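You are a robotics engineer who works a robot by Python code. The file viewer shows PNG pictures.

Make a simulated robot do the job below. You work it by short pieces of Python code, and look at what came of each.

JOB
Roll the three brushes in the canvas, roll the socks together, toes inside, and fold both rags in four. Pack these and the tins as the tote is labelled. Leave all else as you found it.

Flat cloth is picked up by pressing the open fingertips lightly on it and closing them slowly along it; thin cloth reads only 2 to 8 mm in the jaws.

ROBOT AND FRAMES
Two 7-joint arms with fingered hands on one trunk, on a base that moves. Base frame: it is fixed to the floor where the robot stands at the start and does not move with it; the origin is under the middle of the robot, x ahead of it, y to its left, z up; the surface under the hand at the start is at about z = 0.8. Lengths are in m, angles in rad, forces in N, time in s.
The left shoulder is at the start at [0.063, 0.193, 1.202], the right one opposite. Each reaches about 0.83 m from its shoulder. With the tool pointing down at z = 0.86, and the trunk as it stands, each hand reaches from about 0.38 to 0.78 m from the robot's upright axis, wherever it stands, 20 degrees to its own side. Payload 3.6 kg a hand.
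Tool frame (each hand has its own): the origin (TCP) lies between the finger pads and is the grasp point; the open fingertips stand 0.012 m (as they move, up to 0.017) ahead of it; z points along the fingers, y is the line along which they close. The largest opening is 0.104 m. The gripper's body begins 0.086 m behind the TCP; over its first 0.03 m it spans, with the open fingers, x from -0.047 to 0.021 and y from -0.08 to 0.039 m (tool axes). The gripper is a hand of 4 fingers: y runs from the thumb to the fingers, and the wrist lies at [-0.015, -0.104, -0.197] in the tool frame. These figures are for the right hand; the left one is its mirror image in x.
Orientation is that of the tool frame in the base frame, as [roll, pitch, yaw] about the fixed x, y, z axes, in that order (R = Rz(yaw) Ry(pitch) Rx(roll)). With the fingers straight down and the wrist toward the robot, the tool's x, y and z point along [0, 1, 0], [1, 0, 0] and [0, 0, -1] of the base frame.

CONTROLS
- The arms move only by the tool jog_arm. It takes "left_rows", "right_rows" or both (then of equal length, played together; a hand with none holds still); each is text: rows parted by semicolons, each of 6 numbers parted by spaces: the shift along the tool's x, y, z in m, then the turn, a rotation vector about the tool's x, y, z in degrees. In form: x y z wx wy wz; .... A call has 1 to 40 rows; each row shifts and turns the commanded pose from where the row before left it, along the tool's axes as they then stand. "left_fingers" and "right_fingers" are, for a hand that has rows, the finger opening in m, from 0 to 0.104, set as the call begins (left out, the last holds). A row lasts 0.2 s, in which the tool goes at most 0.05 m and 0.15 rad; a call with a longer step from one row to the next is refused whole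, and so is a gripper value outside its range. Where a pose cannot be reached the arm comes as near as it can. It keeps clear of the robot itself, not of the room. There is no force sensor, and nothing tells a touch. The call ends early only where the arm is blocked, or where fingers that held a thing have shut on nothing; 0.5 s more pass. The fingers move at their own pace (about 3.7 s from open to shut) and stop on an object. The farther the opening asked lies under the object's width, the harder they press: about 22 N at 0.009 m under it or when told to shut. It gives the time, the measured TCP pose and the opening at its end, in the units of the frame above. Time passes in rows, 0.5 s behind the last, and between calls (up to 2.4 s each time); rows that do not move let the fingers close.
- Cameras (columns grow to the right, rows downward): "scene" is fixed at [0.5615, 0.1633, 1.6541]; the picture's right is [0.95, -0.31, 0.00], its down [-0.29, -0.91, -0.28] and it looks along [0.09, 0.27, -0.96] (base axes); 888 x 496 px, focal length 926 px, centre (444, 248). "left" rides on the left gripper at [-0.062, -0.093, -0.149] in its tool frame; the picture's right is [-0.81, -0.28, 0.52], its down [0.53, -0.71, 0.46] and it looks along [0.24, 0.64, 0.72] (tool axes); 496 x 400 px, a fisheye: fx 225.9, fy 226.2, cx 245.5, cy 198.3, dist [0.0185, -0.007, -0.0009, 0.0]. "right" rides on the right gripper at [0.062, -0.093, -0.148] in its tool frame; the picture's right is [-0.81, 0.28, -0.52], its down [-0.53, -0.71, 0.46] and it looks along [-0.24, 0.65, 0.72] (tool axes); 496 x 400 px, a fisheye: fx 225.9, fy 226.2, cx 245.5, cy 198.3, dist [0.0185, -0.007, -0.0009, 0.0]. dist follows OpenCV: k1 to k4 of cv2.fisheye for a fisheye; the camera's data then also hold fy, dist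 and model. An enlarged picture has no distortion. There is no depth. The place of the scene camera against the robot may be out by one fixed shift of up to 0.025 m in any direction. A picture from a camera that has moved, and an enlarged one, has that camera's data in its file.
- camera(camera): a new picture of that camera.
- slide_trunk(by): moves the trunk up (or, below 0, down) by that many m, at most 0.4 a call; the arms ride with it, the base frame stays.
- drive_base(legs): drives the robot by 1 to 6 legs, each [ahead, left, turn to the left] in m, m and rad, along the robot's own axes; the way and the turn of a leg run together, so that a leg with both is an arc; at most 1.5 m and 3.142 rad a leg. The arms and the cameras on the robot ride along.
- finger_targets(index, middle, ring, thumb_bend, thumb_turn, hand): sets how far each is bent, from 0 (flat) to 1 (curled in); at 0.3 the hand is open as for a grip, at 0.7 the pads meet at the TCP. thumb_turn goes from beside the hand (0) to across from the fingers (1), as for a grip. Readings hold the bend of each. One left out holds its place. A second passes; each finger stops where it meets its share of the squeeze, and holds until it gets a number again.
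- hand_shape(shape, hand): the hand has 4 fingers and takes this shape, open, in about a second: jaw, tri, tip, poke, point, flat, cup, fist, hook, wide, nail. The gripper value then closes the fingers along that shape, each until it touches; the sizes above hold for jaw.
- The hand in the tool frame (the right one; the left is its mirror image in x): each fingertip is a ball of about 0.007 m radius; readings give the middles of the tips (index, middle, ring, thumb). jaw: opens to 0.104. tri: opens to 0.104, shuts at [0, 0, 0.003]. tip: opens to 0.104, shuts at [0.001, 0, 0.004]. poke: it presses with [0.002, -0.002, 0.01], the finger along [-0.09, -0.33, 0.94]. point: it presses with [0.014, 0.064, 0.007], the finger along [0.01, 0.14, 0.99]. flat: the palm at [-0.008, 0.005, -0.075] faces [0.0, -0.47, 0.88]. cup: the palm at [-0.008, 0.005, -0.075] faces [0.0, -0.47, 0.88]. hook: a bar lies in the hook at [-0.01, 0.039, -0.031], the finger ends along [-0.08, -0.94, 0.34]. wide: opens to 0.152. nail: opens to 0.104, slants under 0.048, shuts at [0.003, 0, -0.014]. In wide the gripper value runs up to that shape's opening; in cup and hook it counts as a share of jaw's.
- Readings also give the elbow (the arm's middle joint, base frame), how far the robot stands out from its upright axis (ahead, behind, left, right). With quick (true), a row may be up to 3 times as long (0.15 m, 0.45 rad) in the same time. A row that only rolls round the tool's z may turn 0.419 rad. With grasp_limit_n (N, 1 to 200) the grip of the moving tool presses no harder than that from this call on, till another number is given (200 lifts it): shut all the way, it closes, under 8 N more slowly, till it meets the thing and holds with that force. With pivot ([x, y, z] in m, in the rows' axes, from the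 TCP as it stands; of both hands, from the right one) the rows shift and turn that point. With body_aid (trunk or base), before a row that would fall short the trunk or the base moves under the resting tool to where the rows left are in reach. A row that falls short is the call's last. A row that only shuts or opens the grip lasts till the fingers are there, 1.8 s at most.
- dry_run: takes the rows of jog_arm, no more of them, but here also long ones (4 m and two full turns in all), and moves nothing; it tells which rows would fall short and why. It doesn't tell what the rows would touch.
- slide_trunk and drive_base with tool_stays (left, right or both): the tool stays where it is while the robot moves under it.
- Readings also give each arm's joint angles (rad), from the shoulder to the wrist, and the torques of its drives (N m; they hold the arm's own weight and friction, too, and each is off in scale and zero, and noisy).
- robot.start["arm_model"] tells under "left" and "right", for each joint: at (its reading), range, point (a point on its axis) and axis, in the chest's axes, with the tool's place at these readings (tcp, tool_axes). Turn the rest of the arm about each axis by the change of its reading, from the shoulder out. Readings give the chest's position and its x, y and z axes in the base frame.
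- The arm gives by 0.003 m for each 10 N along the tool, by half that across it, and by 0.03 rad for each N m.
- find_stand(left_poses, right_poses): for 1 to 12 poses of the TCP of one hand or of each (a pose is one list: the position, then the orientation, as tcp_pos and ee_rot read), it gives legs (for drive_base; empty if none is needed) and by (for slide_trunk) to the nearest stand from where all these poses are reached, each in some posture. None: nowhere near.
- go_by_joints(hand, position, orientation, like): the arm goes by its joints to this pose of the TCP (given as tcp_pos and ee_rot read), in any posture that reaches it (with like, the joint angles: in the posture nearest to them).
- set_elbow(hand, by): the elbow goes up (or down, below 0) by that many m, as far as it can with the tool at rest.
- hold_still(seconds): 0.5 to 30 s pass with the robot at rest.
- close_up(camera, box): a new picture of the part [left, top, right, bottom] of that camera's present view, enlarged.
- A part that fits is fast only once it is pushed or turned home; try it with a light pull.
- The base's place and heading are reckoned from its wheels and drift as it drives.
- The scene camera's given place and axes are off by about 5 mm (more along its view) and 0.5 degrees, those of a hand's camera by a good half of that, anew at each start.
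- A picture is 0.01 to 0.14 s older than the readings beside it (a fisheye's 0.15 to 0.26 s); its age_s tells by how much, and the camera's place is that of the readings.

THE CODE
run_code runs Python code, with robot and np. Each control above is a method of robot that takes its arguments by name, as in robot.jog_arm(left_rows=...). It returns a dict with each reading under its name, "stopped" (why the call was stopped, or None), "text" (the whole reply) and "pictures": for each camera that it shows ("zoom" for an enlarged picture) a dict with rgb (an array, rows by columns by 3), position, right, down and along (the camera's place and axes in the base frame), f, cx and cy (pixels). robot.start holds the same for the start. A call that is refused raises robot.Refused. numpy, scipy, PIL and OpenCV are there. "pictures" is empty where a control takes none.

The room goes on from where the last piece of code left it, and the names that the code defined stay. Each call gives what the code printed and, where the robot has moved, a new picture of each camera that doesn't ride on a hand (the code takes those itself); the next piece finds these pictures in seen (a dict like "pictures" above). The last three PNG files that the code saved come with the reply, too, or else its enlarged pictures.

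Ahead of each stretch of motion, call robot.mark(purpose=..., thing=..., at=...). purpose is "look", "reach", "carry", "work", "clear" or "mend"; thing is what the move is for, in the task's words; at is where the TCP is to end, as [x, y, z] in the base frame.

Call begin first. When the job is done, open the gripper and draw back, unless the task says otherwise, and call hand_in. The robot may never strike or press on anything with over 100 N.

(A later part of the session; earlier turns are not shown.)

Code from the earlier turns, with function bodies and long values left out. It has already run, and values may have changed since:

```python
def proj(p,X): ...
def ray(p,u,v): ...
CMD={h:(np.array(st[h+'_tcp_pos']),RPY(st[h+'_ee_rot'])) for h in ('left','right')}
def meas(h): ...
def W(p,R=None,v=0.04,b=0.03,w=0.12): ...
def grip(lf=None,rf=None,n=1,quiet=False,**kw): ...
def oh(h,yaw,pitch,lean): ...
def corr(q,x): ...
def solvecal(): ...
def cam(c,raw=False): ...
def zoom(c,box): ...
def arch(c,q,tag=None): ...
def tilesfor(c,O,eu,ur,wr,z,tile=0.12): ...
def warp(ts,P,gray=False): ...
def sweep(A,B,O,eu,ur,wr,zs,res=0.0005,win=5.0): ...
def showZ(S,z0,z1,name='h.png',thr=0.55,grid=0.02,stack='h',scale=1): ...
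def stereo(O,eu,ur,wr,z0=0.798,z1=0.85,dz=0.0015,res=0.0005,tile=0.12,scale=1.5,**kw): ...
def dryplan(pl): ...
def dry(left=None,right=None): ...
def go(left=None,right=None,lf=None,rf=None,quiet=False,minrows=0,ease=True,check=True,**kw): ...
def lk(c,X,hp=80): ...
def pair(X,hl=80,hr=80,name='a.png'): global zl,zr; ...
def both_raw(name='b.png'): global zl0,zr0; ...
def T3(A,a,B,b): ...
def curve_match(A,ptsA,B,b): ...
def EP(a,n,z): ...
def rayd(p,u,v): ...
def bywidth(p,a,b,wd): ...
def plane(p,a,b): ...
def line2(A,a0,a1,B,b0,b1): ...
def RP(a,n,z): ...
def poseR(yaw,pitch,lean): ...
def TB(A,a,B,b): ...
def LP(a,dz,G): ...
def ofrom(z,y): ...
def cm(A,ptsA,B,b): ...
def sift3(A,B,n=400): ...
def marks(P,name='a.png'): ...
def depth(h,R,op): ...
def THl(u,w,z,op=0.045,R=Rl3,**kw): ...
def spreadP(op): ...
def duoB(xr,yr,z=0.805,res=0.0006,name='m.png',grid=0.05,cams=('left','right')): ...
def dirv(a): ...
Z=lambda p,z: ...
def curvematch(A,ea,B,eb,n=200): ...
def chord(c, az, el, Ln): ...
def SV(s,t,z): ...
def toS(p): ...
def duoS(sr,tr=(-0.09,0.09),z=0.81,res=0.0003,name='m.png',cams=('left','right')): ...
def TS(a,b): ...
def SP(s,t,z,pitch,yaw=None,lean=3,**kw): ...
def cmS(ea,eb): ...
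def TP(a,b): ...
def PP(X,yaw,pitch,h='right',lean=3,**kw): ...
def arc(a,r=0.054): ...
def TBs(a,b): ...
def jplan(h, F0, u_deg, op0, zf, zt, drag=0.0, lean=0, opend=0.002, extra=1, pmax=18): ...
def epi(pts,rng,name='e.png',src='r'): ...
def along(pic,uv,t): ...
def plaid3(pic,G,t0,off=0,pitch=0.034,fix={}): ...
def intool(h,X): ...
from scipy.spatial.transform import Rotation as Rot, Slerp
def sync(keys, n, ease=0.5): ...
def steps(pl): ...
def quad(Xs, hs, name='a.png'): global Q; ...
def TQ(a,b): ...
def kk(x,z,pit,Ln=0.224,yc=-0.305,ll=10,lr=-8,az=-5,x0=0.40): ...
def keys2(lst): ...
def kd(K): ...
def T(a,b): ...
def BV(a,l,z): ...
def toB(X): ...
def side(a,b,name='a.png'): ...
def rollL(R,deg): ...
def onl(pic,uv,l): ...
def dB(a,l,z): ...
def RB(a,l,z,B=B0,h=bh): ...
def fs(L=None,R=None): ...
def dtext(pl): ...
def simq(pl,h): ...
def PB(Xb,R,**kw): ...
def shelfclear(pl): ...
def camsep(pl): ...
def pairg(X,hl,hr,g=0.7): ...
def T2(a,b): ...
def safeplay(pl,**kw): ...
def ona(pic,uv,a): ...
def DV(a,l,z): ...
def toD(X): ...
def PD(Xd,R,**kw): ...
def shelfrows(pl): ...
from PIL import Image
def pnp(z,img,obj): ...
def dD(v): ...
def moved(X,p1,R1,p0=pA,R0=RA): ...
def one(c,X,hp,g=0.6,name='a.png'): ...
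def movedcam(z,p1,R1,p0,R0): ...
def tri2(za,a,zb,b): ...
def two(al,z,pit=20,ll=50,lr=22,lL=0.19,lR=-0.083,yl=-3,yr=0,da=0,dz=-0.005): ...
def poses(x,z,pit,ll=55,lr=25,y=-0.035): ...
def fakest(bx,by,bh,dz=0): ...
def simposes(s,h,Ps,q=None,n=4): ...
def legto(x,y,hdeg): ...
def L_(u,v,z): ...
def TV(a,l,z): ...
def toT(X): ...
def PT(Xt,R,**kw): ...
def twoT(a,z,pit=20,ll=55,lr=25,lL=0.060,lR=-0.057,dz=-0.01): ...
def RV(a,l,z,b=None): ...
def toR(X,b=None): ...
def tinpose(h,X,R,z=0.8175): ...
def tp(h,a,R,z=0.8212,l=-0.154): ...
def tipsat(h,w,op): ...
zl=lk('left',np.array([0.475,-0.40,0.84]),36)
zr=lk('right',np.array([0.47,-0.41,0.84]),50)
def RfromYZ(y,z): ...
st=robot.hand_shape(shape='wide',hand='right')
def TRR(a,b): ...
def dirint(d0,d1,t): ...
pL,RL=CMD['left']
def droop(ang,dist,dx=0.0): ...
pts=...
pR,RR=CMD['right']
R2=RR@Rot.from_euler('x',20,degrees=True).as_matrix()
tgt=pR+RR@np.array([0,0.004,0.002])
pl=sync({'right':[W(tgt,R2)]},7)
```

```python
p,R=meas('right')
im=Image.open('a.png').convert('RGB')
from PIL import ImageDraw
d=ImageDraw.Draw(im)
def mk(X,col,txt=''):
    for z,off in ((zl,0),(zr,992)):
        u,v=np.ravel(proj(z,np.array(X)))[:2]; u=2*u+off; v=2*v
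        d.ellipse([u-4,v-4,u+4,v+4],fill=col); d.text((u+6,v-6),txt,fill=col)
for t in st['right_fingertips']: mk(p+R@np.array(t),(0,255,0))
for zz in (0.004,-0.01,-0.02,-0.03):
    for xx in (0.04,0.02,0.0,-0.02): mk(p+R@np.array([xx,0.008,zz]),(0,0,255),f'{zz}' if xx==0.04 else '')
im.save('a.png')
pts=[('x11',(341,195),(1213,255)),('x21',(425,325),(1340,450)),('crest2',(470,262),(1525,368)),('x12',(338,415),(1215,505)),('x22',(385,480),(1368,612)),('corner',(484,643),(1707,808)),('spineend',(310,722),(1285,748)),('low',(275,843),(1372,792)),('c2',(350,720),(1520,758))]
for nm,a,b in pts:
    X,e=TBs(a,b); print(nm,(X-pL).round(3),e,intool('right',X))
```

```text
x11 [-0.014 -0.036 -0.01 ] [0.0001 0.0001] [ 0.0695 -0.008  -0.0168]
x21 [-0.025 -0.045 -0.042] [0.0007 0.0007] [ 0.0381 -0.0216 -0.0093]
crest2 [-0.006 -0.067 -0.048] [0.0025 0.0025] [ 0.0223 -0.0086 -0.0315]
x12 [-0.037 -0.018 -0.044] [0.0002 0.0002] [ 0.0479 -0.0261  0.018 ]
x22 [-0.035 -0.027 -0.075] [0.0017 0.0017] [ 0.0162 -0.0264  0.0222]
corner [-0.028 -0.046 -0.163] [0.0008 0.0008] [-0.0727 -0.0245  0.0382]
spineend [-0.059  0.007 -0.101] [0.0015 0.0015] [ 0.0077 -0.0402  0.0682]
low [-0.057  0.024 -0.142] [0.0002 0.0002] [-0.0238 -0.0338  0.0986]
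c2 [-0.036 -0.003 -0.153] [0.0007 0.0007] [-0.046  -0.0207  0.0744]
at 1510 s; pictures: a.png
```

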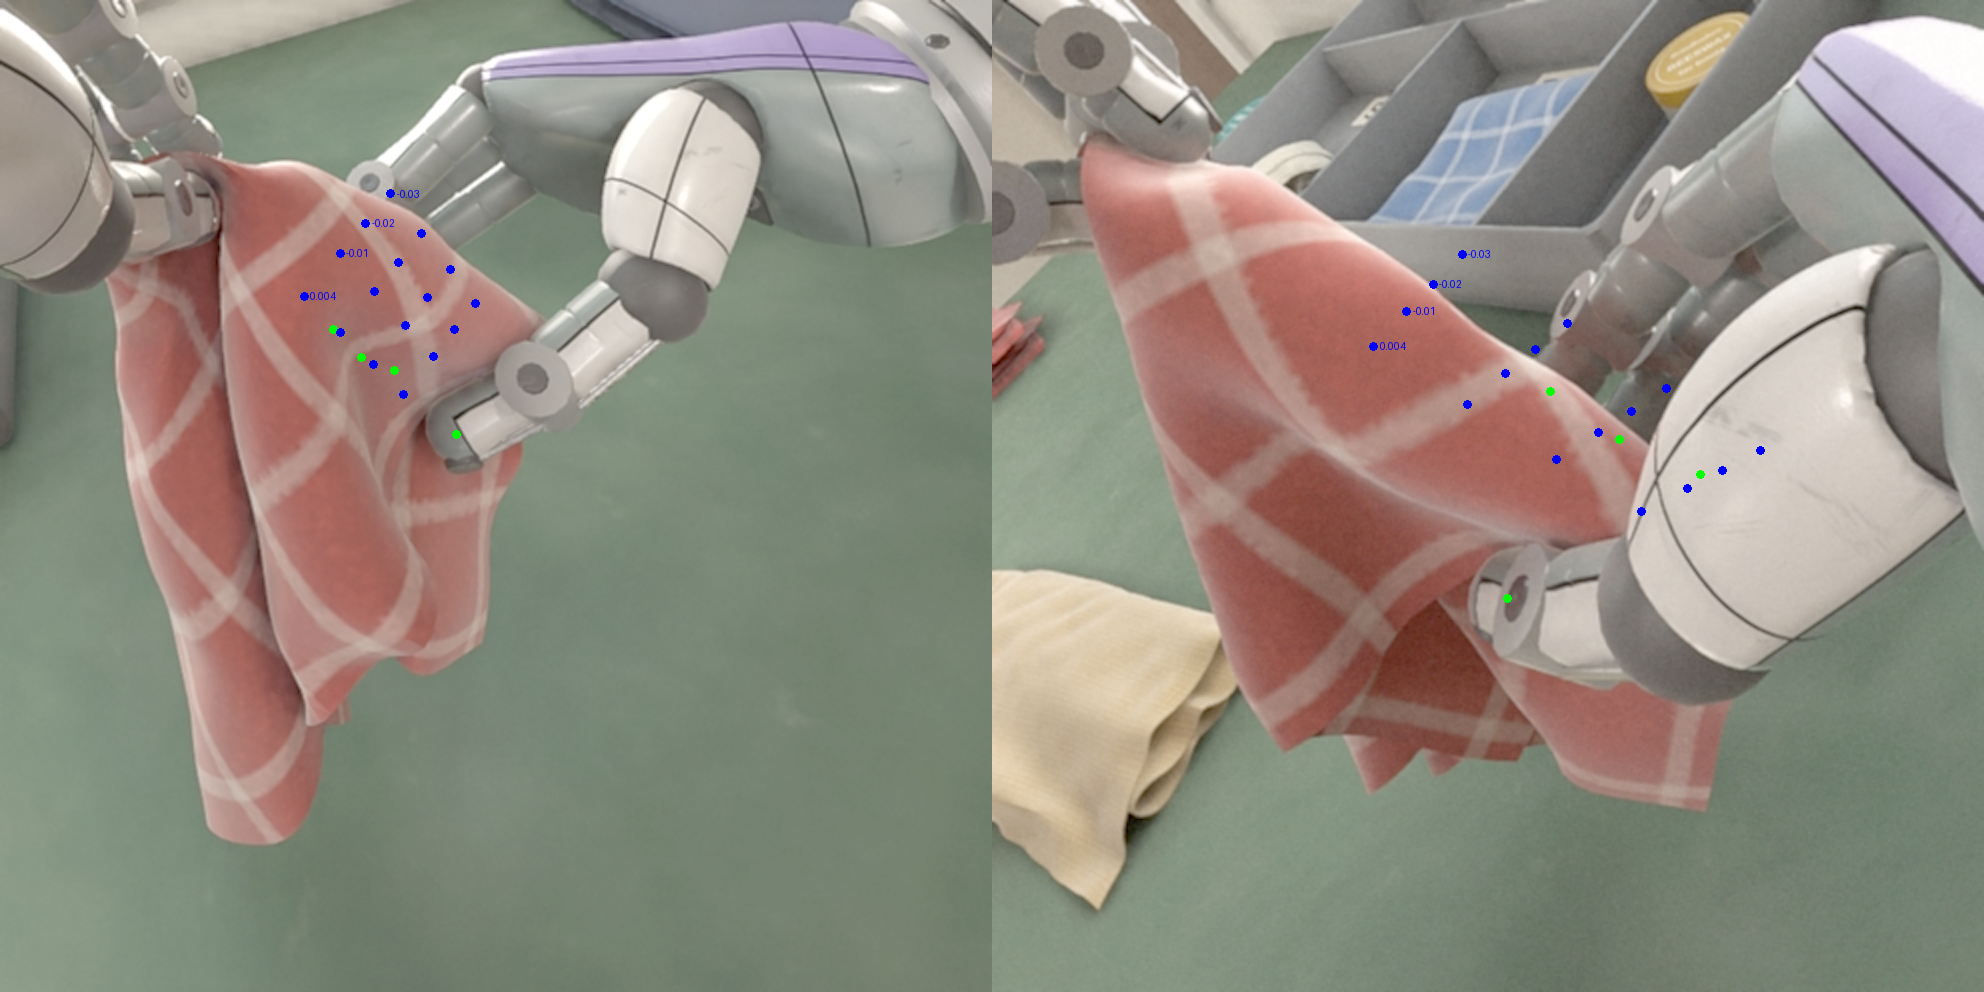

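```python
pairg(CMD['right'][0]+R2@np.array([0.0,0.02,0.03]),120,120,0.55)
im=Image.open('a.png').convert('RGB'); d=ImageDraw.Draw(im)
Cc=pL+np.array([0.003,0.0,0.012])
cols={0:(0,0,255),30:(0,255,255),60:(0,255,0),90:(255,255,0),120:(255,0,255)}
for az,col in cols.items():
  for el in (60,):
    u=np.array([np.sin(np.radians(az))*np.cos(np.radians(el)),-np.cos(np.radians(az))*np.cos(np.radians(el)),-np.sin(np.radians(el))])
    for s in (0.05,0.075,0.1,0.125,0.15): mk(Cc+u*s,col)
    print(az,intool('right',Cc+u*0.1),intool('right',Cc+u*0.15))
im.save('a.png')
```

```text
right pic starts at col 992 (992, 992, 3) (992, 992, 3)
0 [ 0.0034  0.0042 -0.0078] [-0.0459 -0.0027 -0.0128]
30 [ 0.0032  0.0301 -0.008 ] [-0.0462  0.0362 -0.013 ]
60 [0.0082 0.0526 0.0038] [-0.0387  0.07    0.0046]
90 [0.017  0.0657 0.0243] [-0.0255  0.0896  0.0353]
120 [0.0272 0.0659 0.048 ] [-0.0102  0.09    0.071 ]
at 1510 s; pictures: a.png
```

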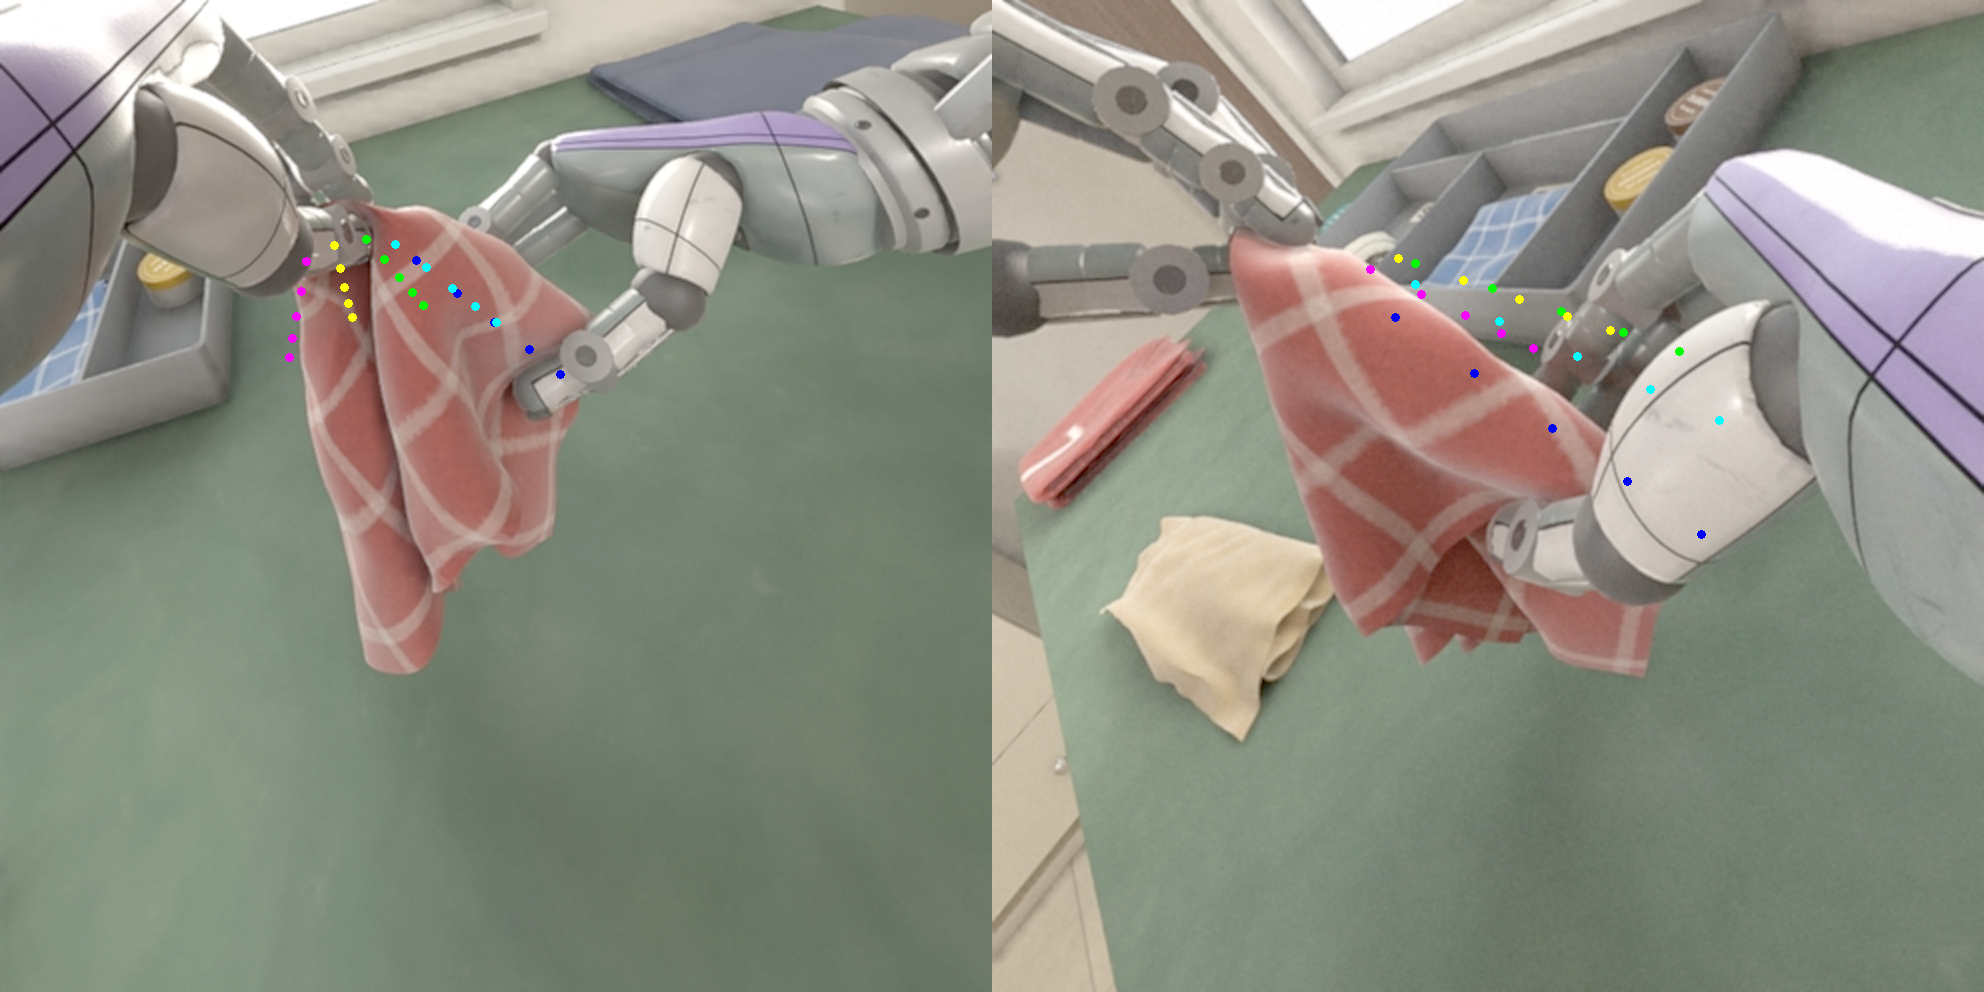

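```python
grip(rf=0.10,n=10)
print(st['right_fingertips'])
pairg(CMD['right'][0]+R2@np.array([0.0,0.0,0.02]),120,120,0.55)
```

```text
left: p=[ 0.5025 -0.3334  1.0129] err=[ 0.5 -0.4 -0.1]mm 0.2deg open=0.0 q=[ 0.85  0.28 -0.39  2.16  0.24 -1.25  0.66]
right: p=[ 0.4983 -0.3796  0.9314] err=[-1.1 -1.1 -0.8]mm 0.3deg open=0.1008 q=[ 1.78  0.7  -1.9   1.43  0.21  0.41  2.39]
t 1512.8 stopped None chest [-0.0072, -0.3509, 1.2094] base [-0.0537, -0.3484, -0.05]
[[0.0065, 0.0554, 0.003], [-0.0109, 0.0576, 0.0041], [-0.0275, 0.0575, 0.0016], [0.0, -0.0579, 0.0018]]
right pic starts at col 992 (992, 992, 3) (992, 992, 3)
at 1514 s; pictures: scene, a.png
```

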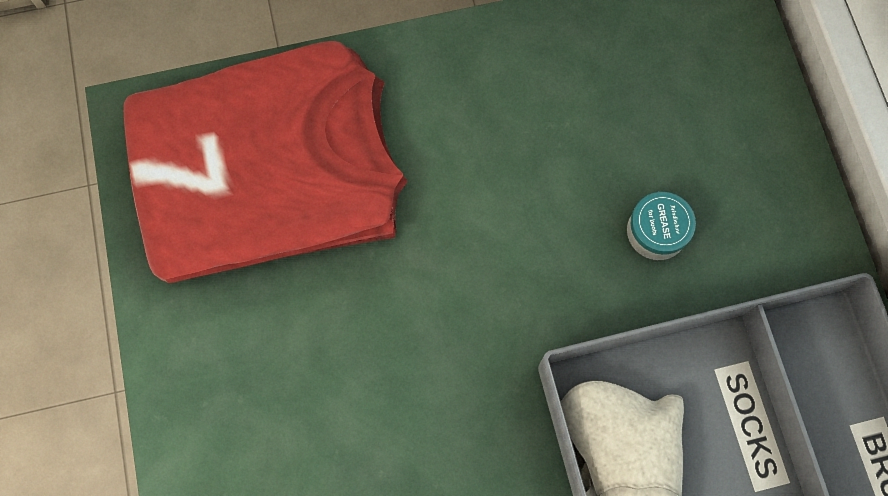

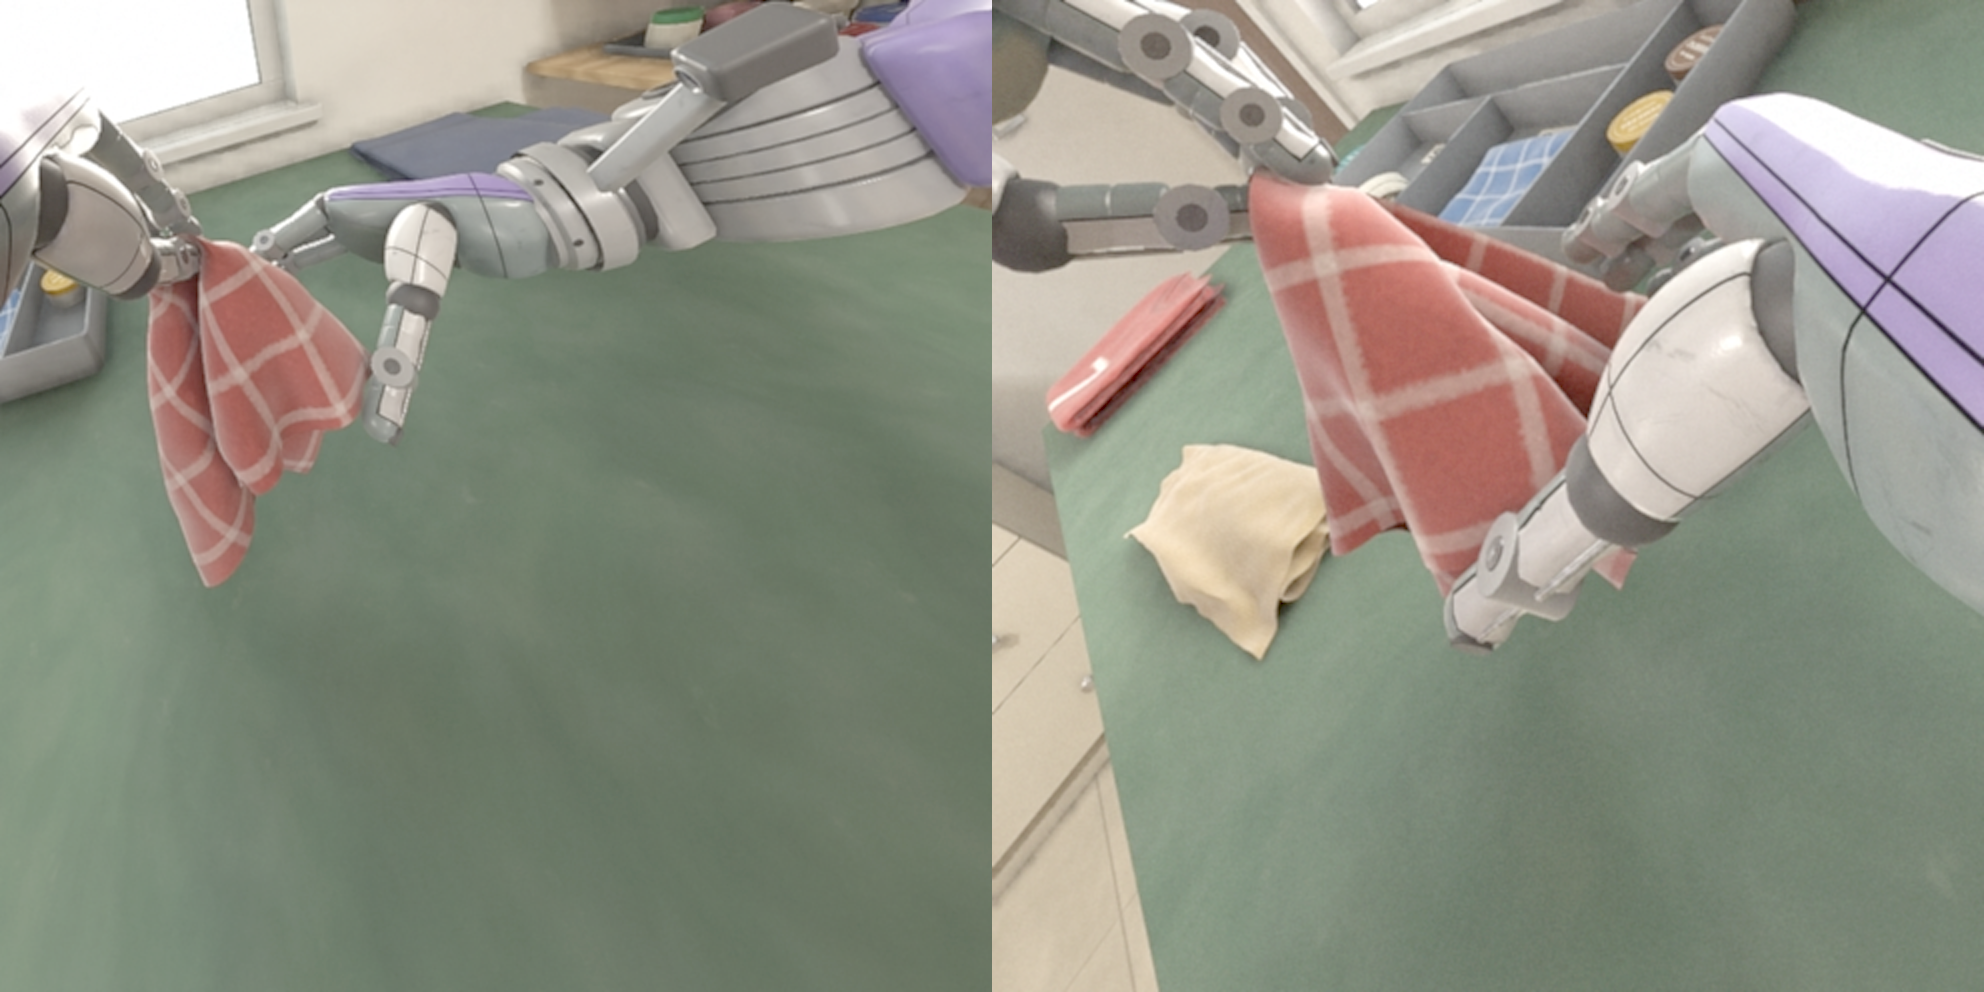

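```python
pL,RL=CMD['left']; pR,RR=CMD['right']
pL2=pL+np.array([0,0,0.12])
for yaw,pit,ln in ((0,5,85),(10,0,85),(5,0,90)):
    R3=oh('right',yaw,pit,ln)
    p3=pL2+np.array([-0.015,-0.115,-0.16])
    pl=sync({'left':[W(pL+np.array([0,0,0.03]),RL),W(pL2,RL)],'right':[W(pR+np.array([0,-0.045,0.008]),Slerp([0,1],Rot.from_matrix([RR,R3]))(0.45).as_matrix()),W(p3,R3)]},11)
    print(dtext(pl),camsep(pl),shelfrows(pl).min()); print(simq(pl,'left').round(2)[-1]); print(simq(pl,'right').round(2)[[3,7,-1]])
print(np.array(robot.start['arm_model']['right']['range']).round(2).tolist())
print(np.array(robot.start['arm_model']['left']['range']).round(2).tolist())
```

```text
['every row is in reach'] 0.22798721224291538 0.176
[ 1.18  0.22 -0.34  2.19  0.36 -1.6   0.7   0.    0.  ]
[[ 1.67  0.79 -1.77  1.44  0.27  0.46  2.3   0.    0.  ]
 [ 1.48  0.89 -1.56  1.51  0.41  0.46  2.15  0.    0.  ]
 [ 1.37  0.94 -1.43  1.6   0.51  0.43  2.06  0.    0.  ]]
['every row is in reach'] 0.22885341444787305 0.183
[ 1.18  0.22 -0.34  2.19  0.36 -1.6   0.7   0.    0.  ]
[[ 1.72  0.76 -1.84  1.38  0.25  0.53  2.37  0.    0.  ]
 [ 1.65  0.83 -1.76  1.39  0.34  0.63  2.35  0.    0.  ]
 [ 1.62  0.88 -1.72  1.45  0.39  0.64  2.34  0.    0.  ]]
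['every row is in reach'] 0.22902895512953042 0.179
[ 1.18  0.22 -0.34  2.19  0.36 -1.6   0.7   0.    0.  ]
[[ 1.68  0.77 -1.8   1.39  0.28  0.51  2.34  0.    0.  ]
 [ 1.55  0.85 -1.67  1.42  0.41  0.59  2.28  0.    0.  ]
 [ 1.48  0.9  -1.59  1.5   0.49  0.59  2.24  0.    0.  ]]
[[-1.15, 2.97], [-0.4, 2.57], [-2.57, 2.57], [0.03, 2.51], [-2.86, 2.86], [-2.01, 2.01], [-3.0, 3.0]]
[[-1.15, 2.97], [-0.4, 2.57], [-2.57, 2.57], [0.03, 2.51], [-2.86, 2.86], [-2.01, 2.01], [-3.0, 3.0]]
at 1514 s; pictures: scene
```

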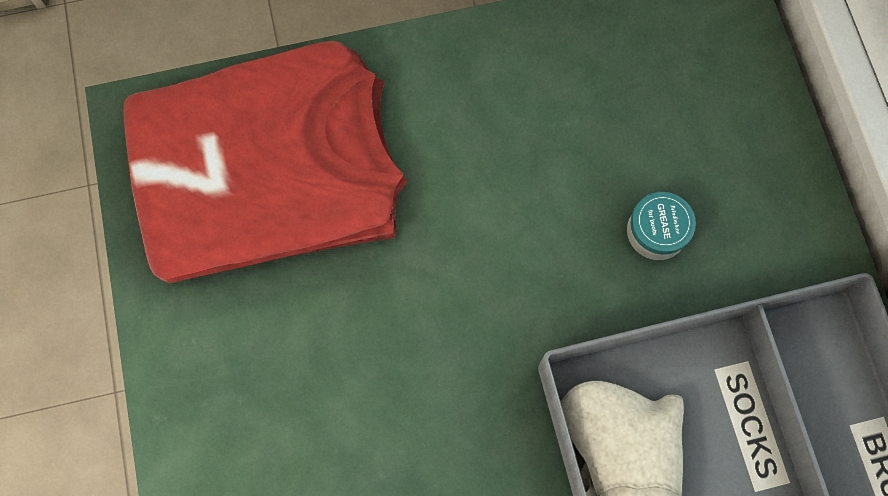

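```python
R3=oh('right',5,0,88)
p3=pL2+np.array([-0.015,-0.12,-0.165])
pl=sync({'left':[W(pL+np.array([0,0,0.03]),RL),W(pL2,RL)],'right':[W(pR+np.array([0,-0.045,0.008]),Slerp([0,1],Rot.from_matrix([RR,R3]))(0.45).as_matrix()),W(p3,R3)]},12)
robot.mark(purpose='mend',thing='red rag',at=p3.tolist())
safeplay(pl)
st=robot.hold_still(seconds=0.8)
both_raw()
pairg(pL2+np.array([-0.01,-0.02,-0.10]),85,85,0.55)
```

```text
left: p=[ 0.5016 -0.3334  1.1326] err=[-0.4 -0.4 -0.4]mm 0.3deg open=0.0 q=[ 1.18  0.21 -0.34  2.19  0.36 -1.61  0.7 ]
right: p=[ 0.4861 -0.4541  0.9673] err=[-0.9 -1.1 -0.7]mm 0.3deg open=0.1008 q=[ 1.5   0.92 -1.61  1.49  0.46  0.58  2.26]
t 1516.4 stopped None chest [-0.0072, -0.351, 1.2093] base [-0.0537, -0.3484, -0.05]
right pic starts at col 992 (992, 992, 3) (992, 992, 3)
at 1517 s; pictures: scene, b.png, a.png
```

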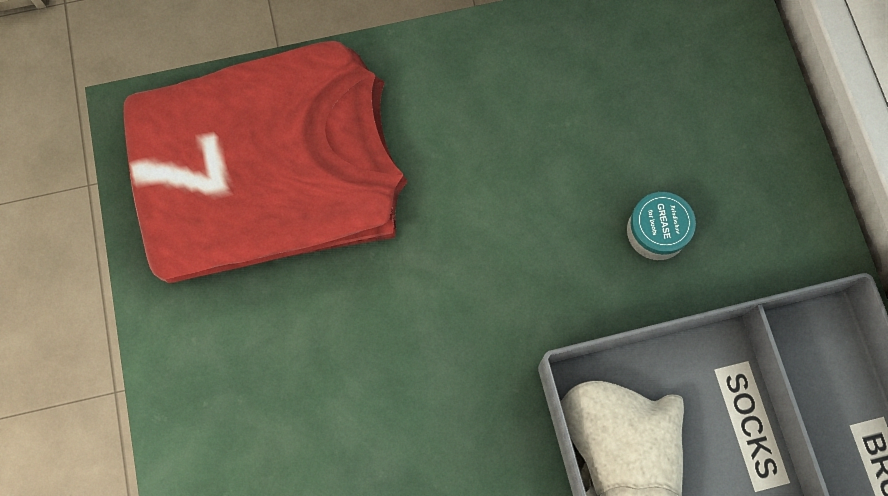

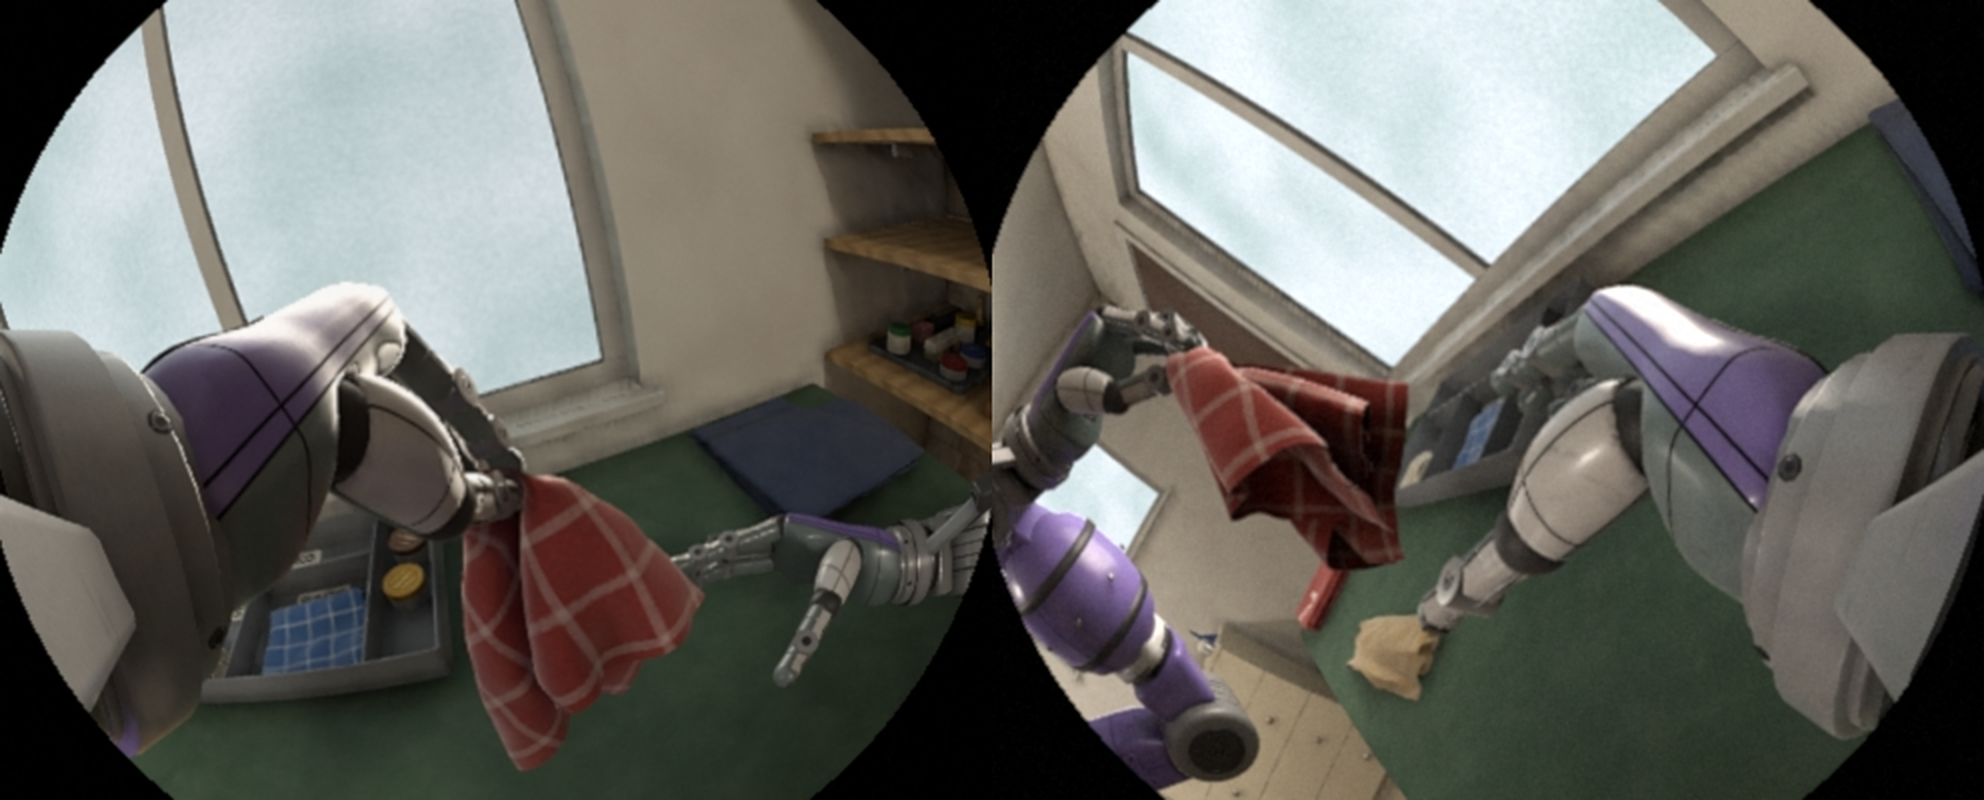

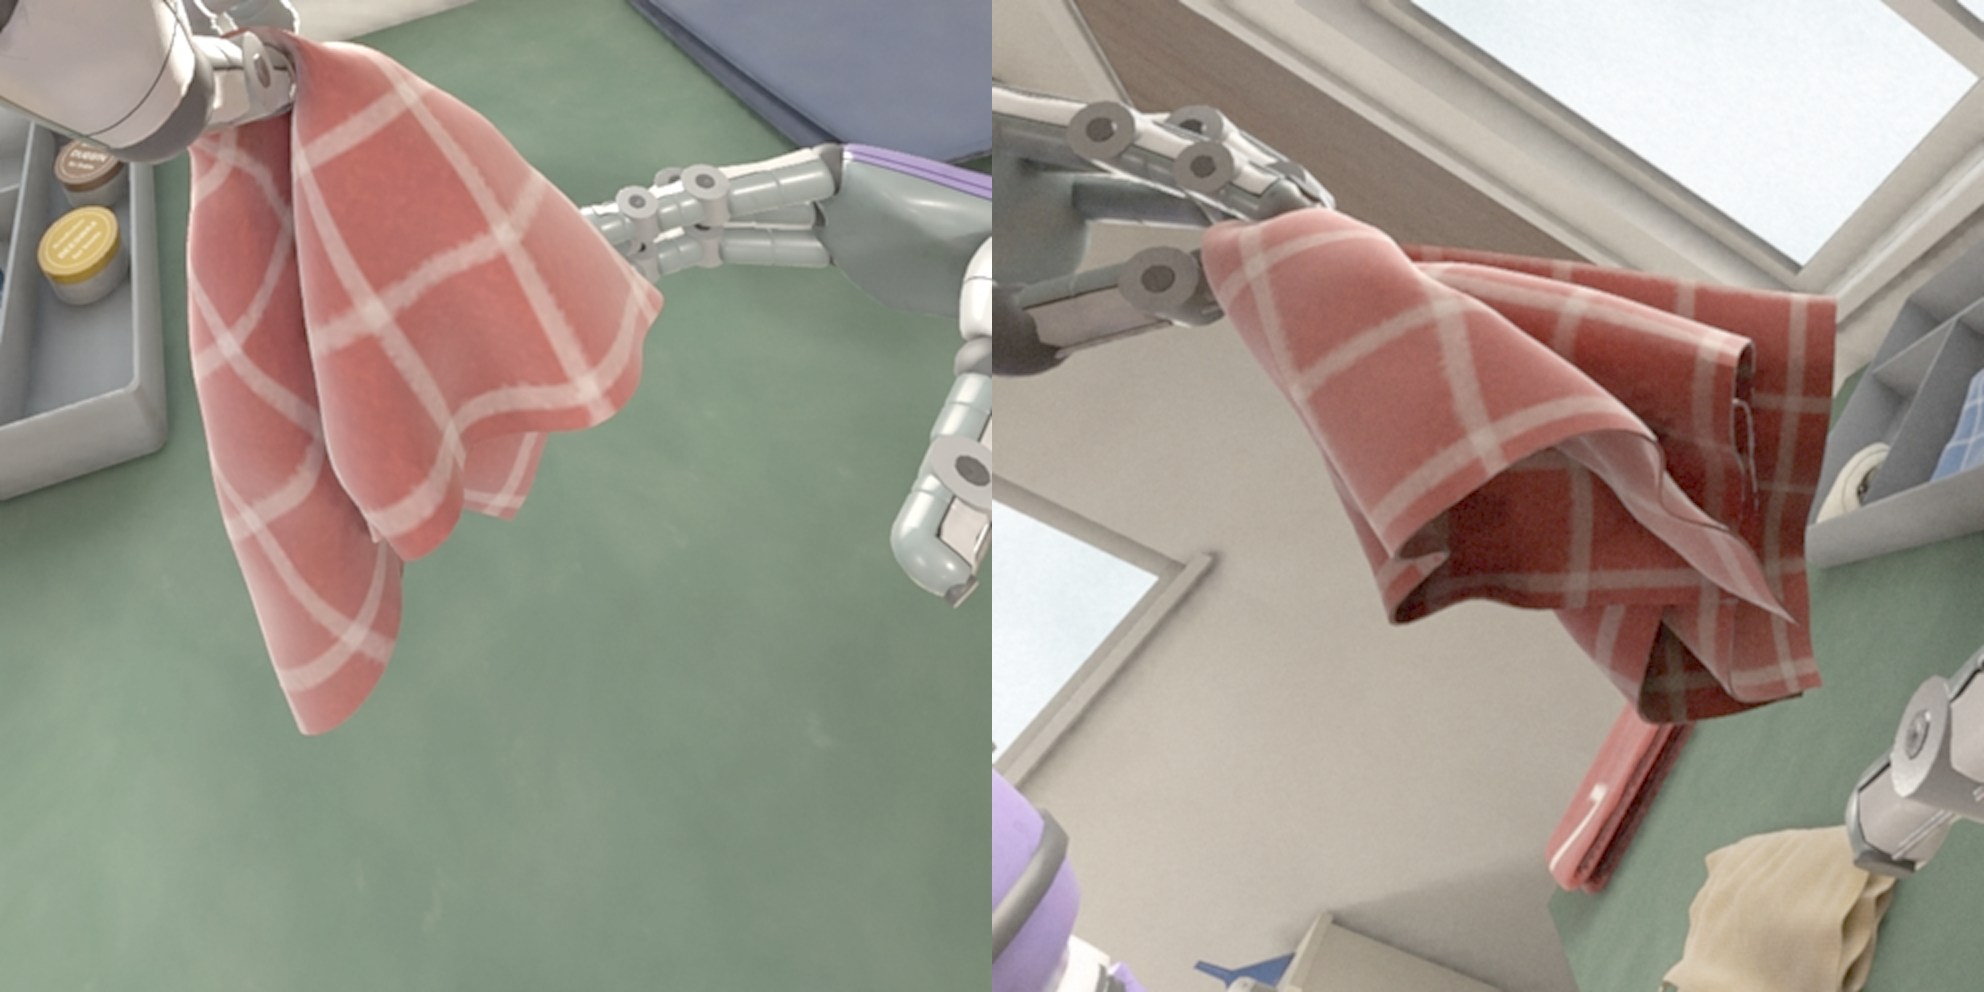

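```python
z1=one('right',pL2+np.array([0.0,-0.02,-0.125]),58,0.42,'a.png')
z2=one('right',pL2+np.array([0.015,-0.02,-0.145]),32,0.36,'b.png')
```

```text
at 1517 s; pictures: a.png, b.png
```

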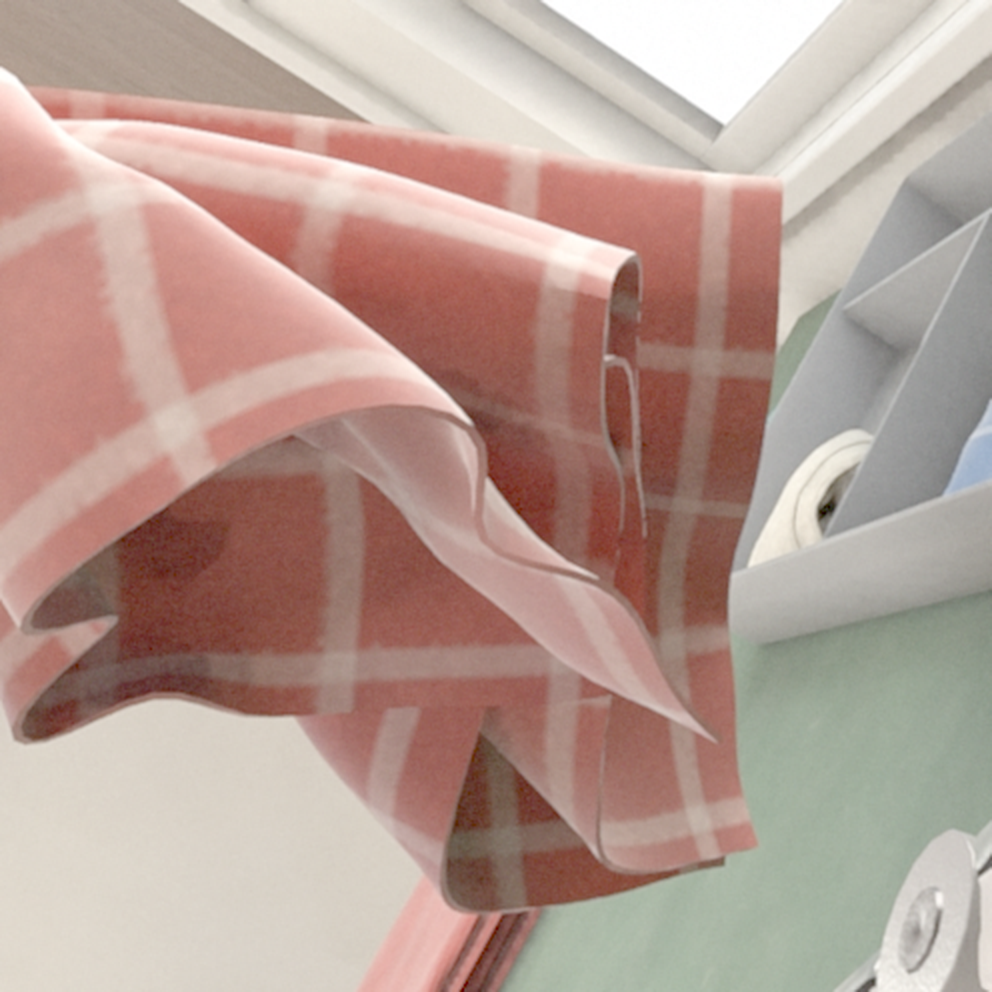

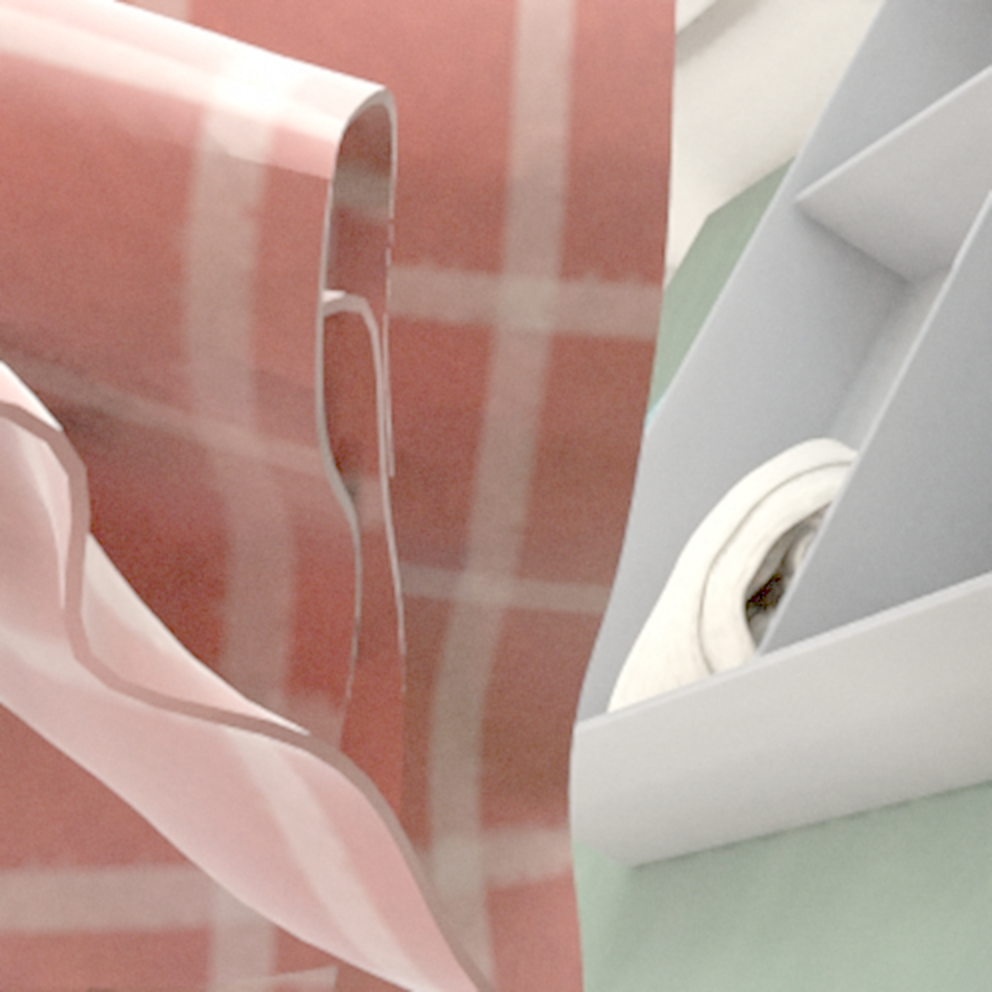

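```python
def TZ(a,b,za=None,zb=None):
    za=za or zl; zb=zb or z1
    X,e=tri2(za,(a[0]/2,a[1]/2),zb,(b[0]/2,b[1]/2)); return X,e
print(zl['rgb'].shape,z1['rgb'].shape)
for nm,a,b in [('X',(515,517),(715,740)),('Y',(515,517),(610,700)),('crest',(662,300),(475,430)),('cone',(310,735),(450,900)),('ridge',(410,558),(20,735)),('ridge',(410,558),(25,625)),('B',(593,395),(180,430))]:
    X,e=TZ(a,b); print(nm,(X-pL2).round(3),round(e,4))
# rays of the hidden points at their known distances from the pinch
c=np.array(z1['position']); print('cam',(c-pL2).round(3))
for nm,b,r in [("M'",(780,180),0.14),('Z',(755,850),0.19),('W',(722,865),0.19),('N',(625,255),0.125),('Y',(610,700),0.175),('bend',(600,850),0.165)]:
    dd=ray(z1,b[0]/2,b[1]/2); dd=dd/np.linalg.norm(dd); oc=c-pL2; B=oc@dd; D=B*B-oc@oc+r*r
    print(nm,'closest',round(np.sqrt(oc@oc-B*B),3),[(oc+dd*(-B+s*np.sqrt(max(D,0)))).round(3) for s in (-1,1)])
zA=z1
z2=zoom('right',[int(v) for v in (lambda uv:(uv[0]-22,uv[1]-22,uv[0]+22,uv[1]+22))(np.ravel(proj(cam('right'),c+0.28*ray(z1,350,410)/np.linalg.norm(ray(z1,350,410)))))])
Image.fromarray((255*(z2['rgb']/255.)**0.4).astype(np.uint8)).resize((992,992),Image.LANCZOS).save('b.png')
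```

```text
(496, 496, 3) (496, 496, 3)
X [-0.03  -0.034 -0.164] 0.0001
Y [-0.035 -0.032 -0.148] 0.0054
crest [-0.027 -0.088 -0.106] 0.0014
cone [-0.057  0.037 -0.154] 0.0017
ridge [-0.066  0.002 -0.082] 0.0007
ridge [-0.061  0.001 -0.077] 0.0158
B [-0.042 -0.053 -0.083] 0.0189
cam [-0.097 -0.278 -0.095]
M' closest 0.146 [array([ 0.049, -0.05 , -0.128]), array([ 0.049, -0.05 , -0.128])]
Z closest 0.184 [array([-0.054, -0.091, -0.158]), array([-0.035, -0.004, -0.187])]
W closest 0.182 [array([-0.058, -0.096, -0.153]), array([-0.037,  0.007, -0.186])]
N closest 0.123 [array([ 0.023, -0.048, -0.113]), array([ 0.045, -0.006, -0.116])]
Y closest 0.154 [array([-0.051, -0.103, -0.132]), array([-0.009,  0.055, -0.166])]
bend closest 0.167 [array([-0.05 , -0.03 , -0.157]), array([-0.05 , -0.03 , -0.157])]
at 1517 s; pictures: b.png
```

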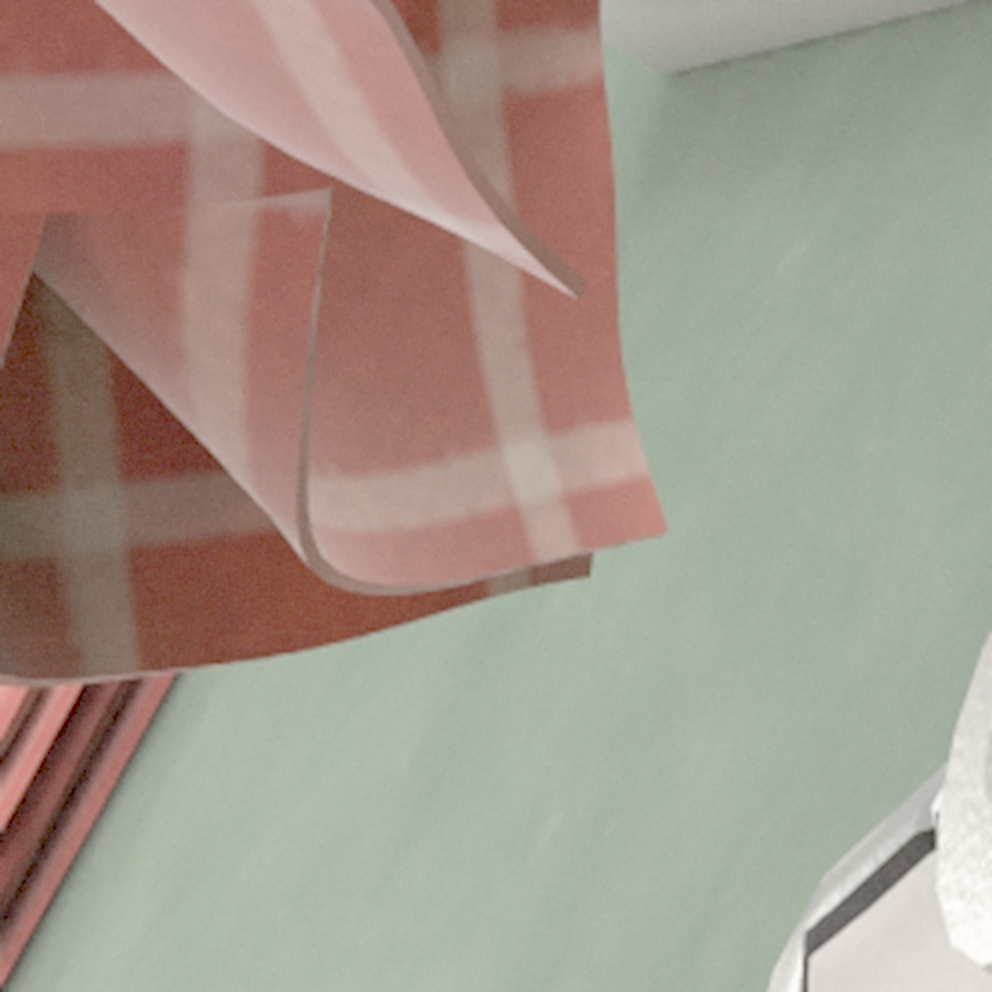

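```python
pL,RL=CMD['left']; pR,RR=CMD['right']
def Rz(d): return Rot.from_euler('z',d,degrees=True).as_matrix()
for dy,ln,zz in ((-50,115,0.03),(-60,125,0.04),(-60,110,0.0),(-70,135,0.06),(-45,130,0.06)):
    pL3=pL+np.array([0.0,0.0,zz]); RL3=Rz(dy)@RL
    G=pL3+Rz(dy)@np.array([-0.012,0.0,-0.165])
    R3=oh('right',80+dy,0,ln); pre=G-R3[:,2]*0.09
    pl=sync({'left':[W(pL3,RL3)],'right':[W(pre,R3)]},14)
    print(dy,ln,dtext(pl),round(camsep(pl),3),shelfrows(pl).min(),'pre',pre.round(3),'wrist',(pre+R3@np.array([-0.015,-0.104,-0.197])).round(3))
    print(simq(pl,'left').round(2)[-1]); print(simq(pl,'right').round(2)[[6,-1]])
```

```text
-50 115 ['right hand would fall short: row 12, 13, 14 (row 12: the arm is stretched; short by 0.005 m and 0.035 rad; the last pose is in reach with the trunk moved by -0.15 m; with'] 0.362 0.181 pre [ 0.535 -0.394  0.96 ] wrist [ 0.531 -0.596  0.863]
[ 1.41  0.25 -0.14  1.6   1.33 -1.6  -0.1   0.    0.  ]
[[ 1.51  0.6  -1.68  0.99  0.43  1.04  2.51  0.    0.  ]
 [ 1.46  0.14 -1.71  0.19  0.49  1.54  2.81 12.66  0.07]]
-60 125 ['every row is in reach'] 0.364 0.181 pre [ 0.521 -0.392  0.956] wrist [ 0.476 -0.571  0.831]
[ 1.51  0.23 -0.14  1.41  1.44 -1.69 -0.25  0.    0.  ]
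[[ 1.42  0.64 -1.6   1.1   0.53  0.97  2.41  0.    0.  ]
 [ 1.35  0.15 -1.57  0.3   0.58  1.49  2.72  0.04  0.  ]]
-60 110 ['every row is in reach'] 0.362 0.18 pre [ 0.525 -0.402  0.937] wrist [ 0.489 -0.607  0.856]
[ 1.42  0.25 -0.16  1.44  1.45 -1.64 -0.31  0.    0.  ]
[[ 1.47  0.67 -1.64  1.12  0.46  0.91  2.4   0.    0.  ]
 [ 1.41  0.24 -1.65  0.37  0.47  1.4   2.63  0.02  0.  ]]
-70 135 ['every row is in reach'] 0.365 0.181 pre [ 0.509 -0.384  0.964] wrist [ 0.429 -0.529  0.814]
[ 1.65  0.19 -0.15  1.18  1.52 -1.8  -0.4   0.    0.  ]
[[ 1.32  0.66 -1.5   1.2   0.62  0.91  2.29  0.    0.  ]
 [ 1.22  0.31 -1.43  0.79  0.73  1.25  2.46  0.    0.  ]]
-45 130 ['right hand would fall short: row 11, 12, 13, 14 (row 11: the arm is stretched; short by 0.006 m and 0.052 rad; the last pose is in reach with the trunk moved by -0.15 m; '] 0.364 0.182 pre [ 0.533 -0.381  0.97 ] wrist [ 0.529 -0.556  0.832]
[ 1.46  0.24 -0.13  1.65  1.26 -1.61  0.02  0.    0.  ]
[[ 1.48  0.53 -1.66  0.9   0.47  1.14  2.59  0.    0.  ]
 [ 1.41  0.08 -1.69  0.19  0.62  1.59  2.96 19.1   0.1 ]]
at 1517 s; pictures: scene
```

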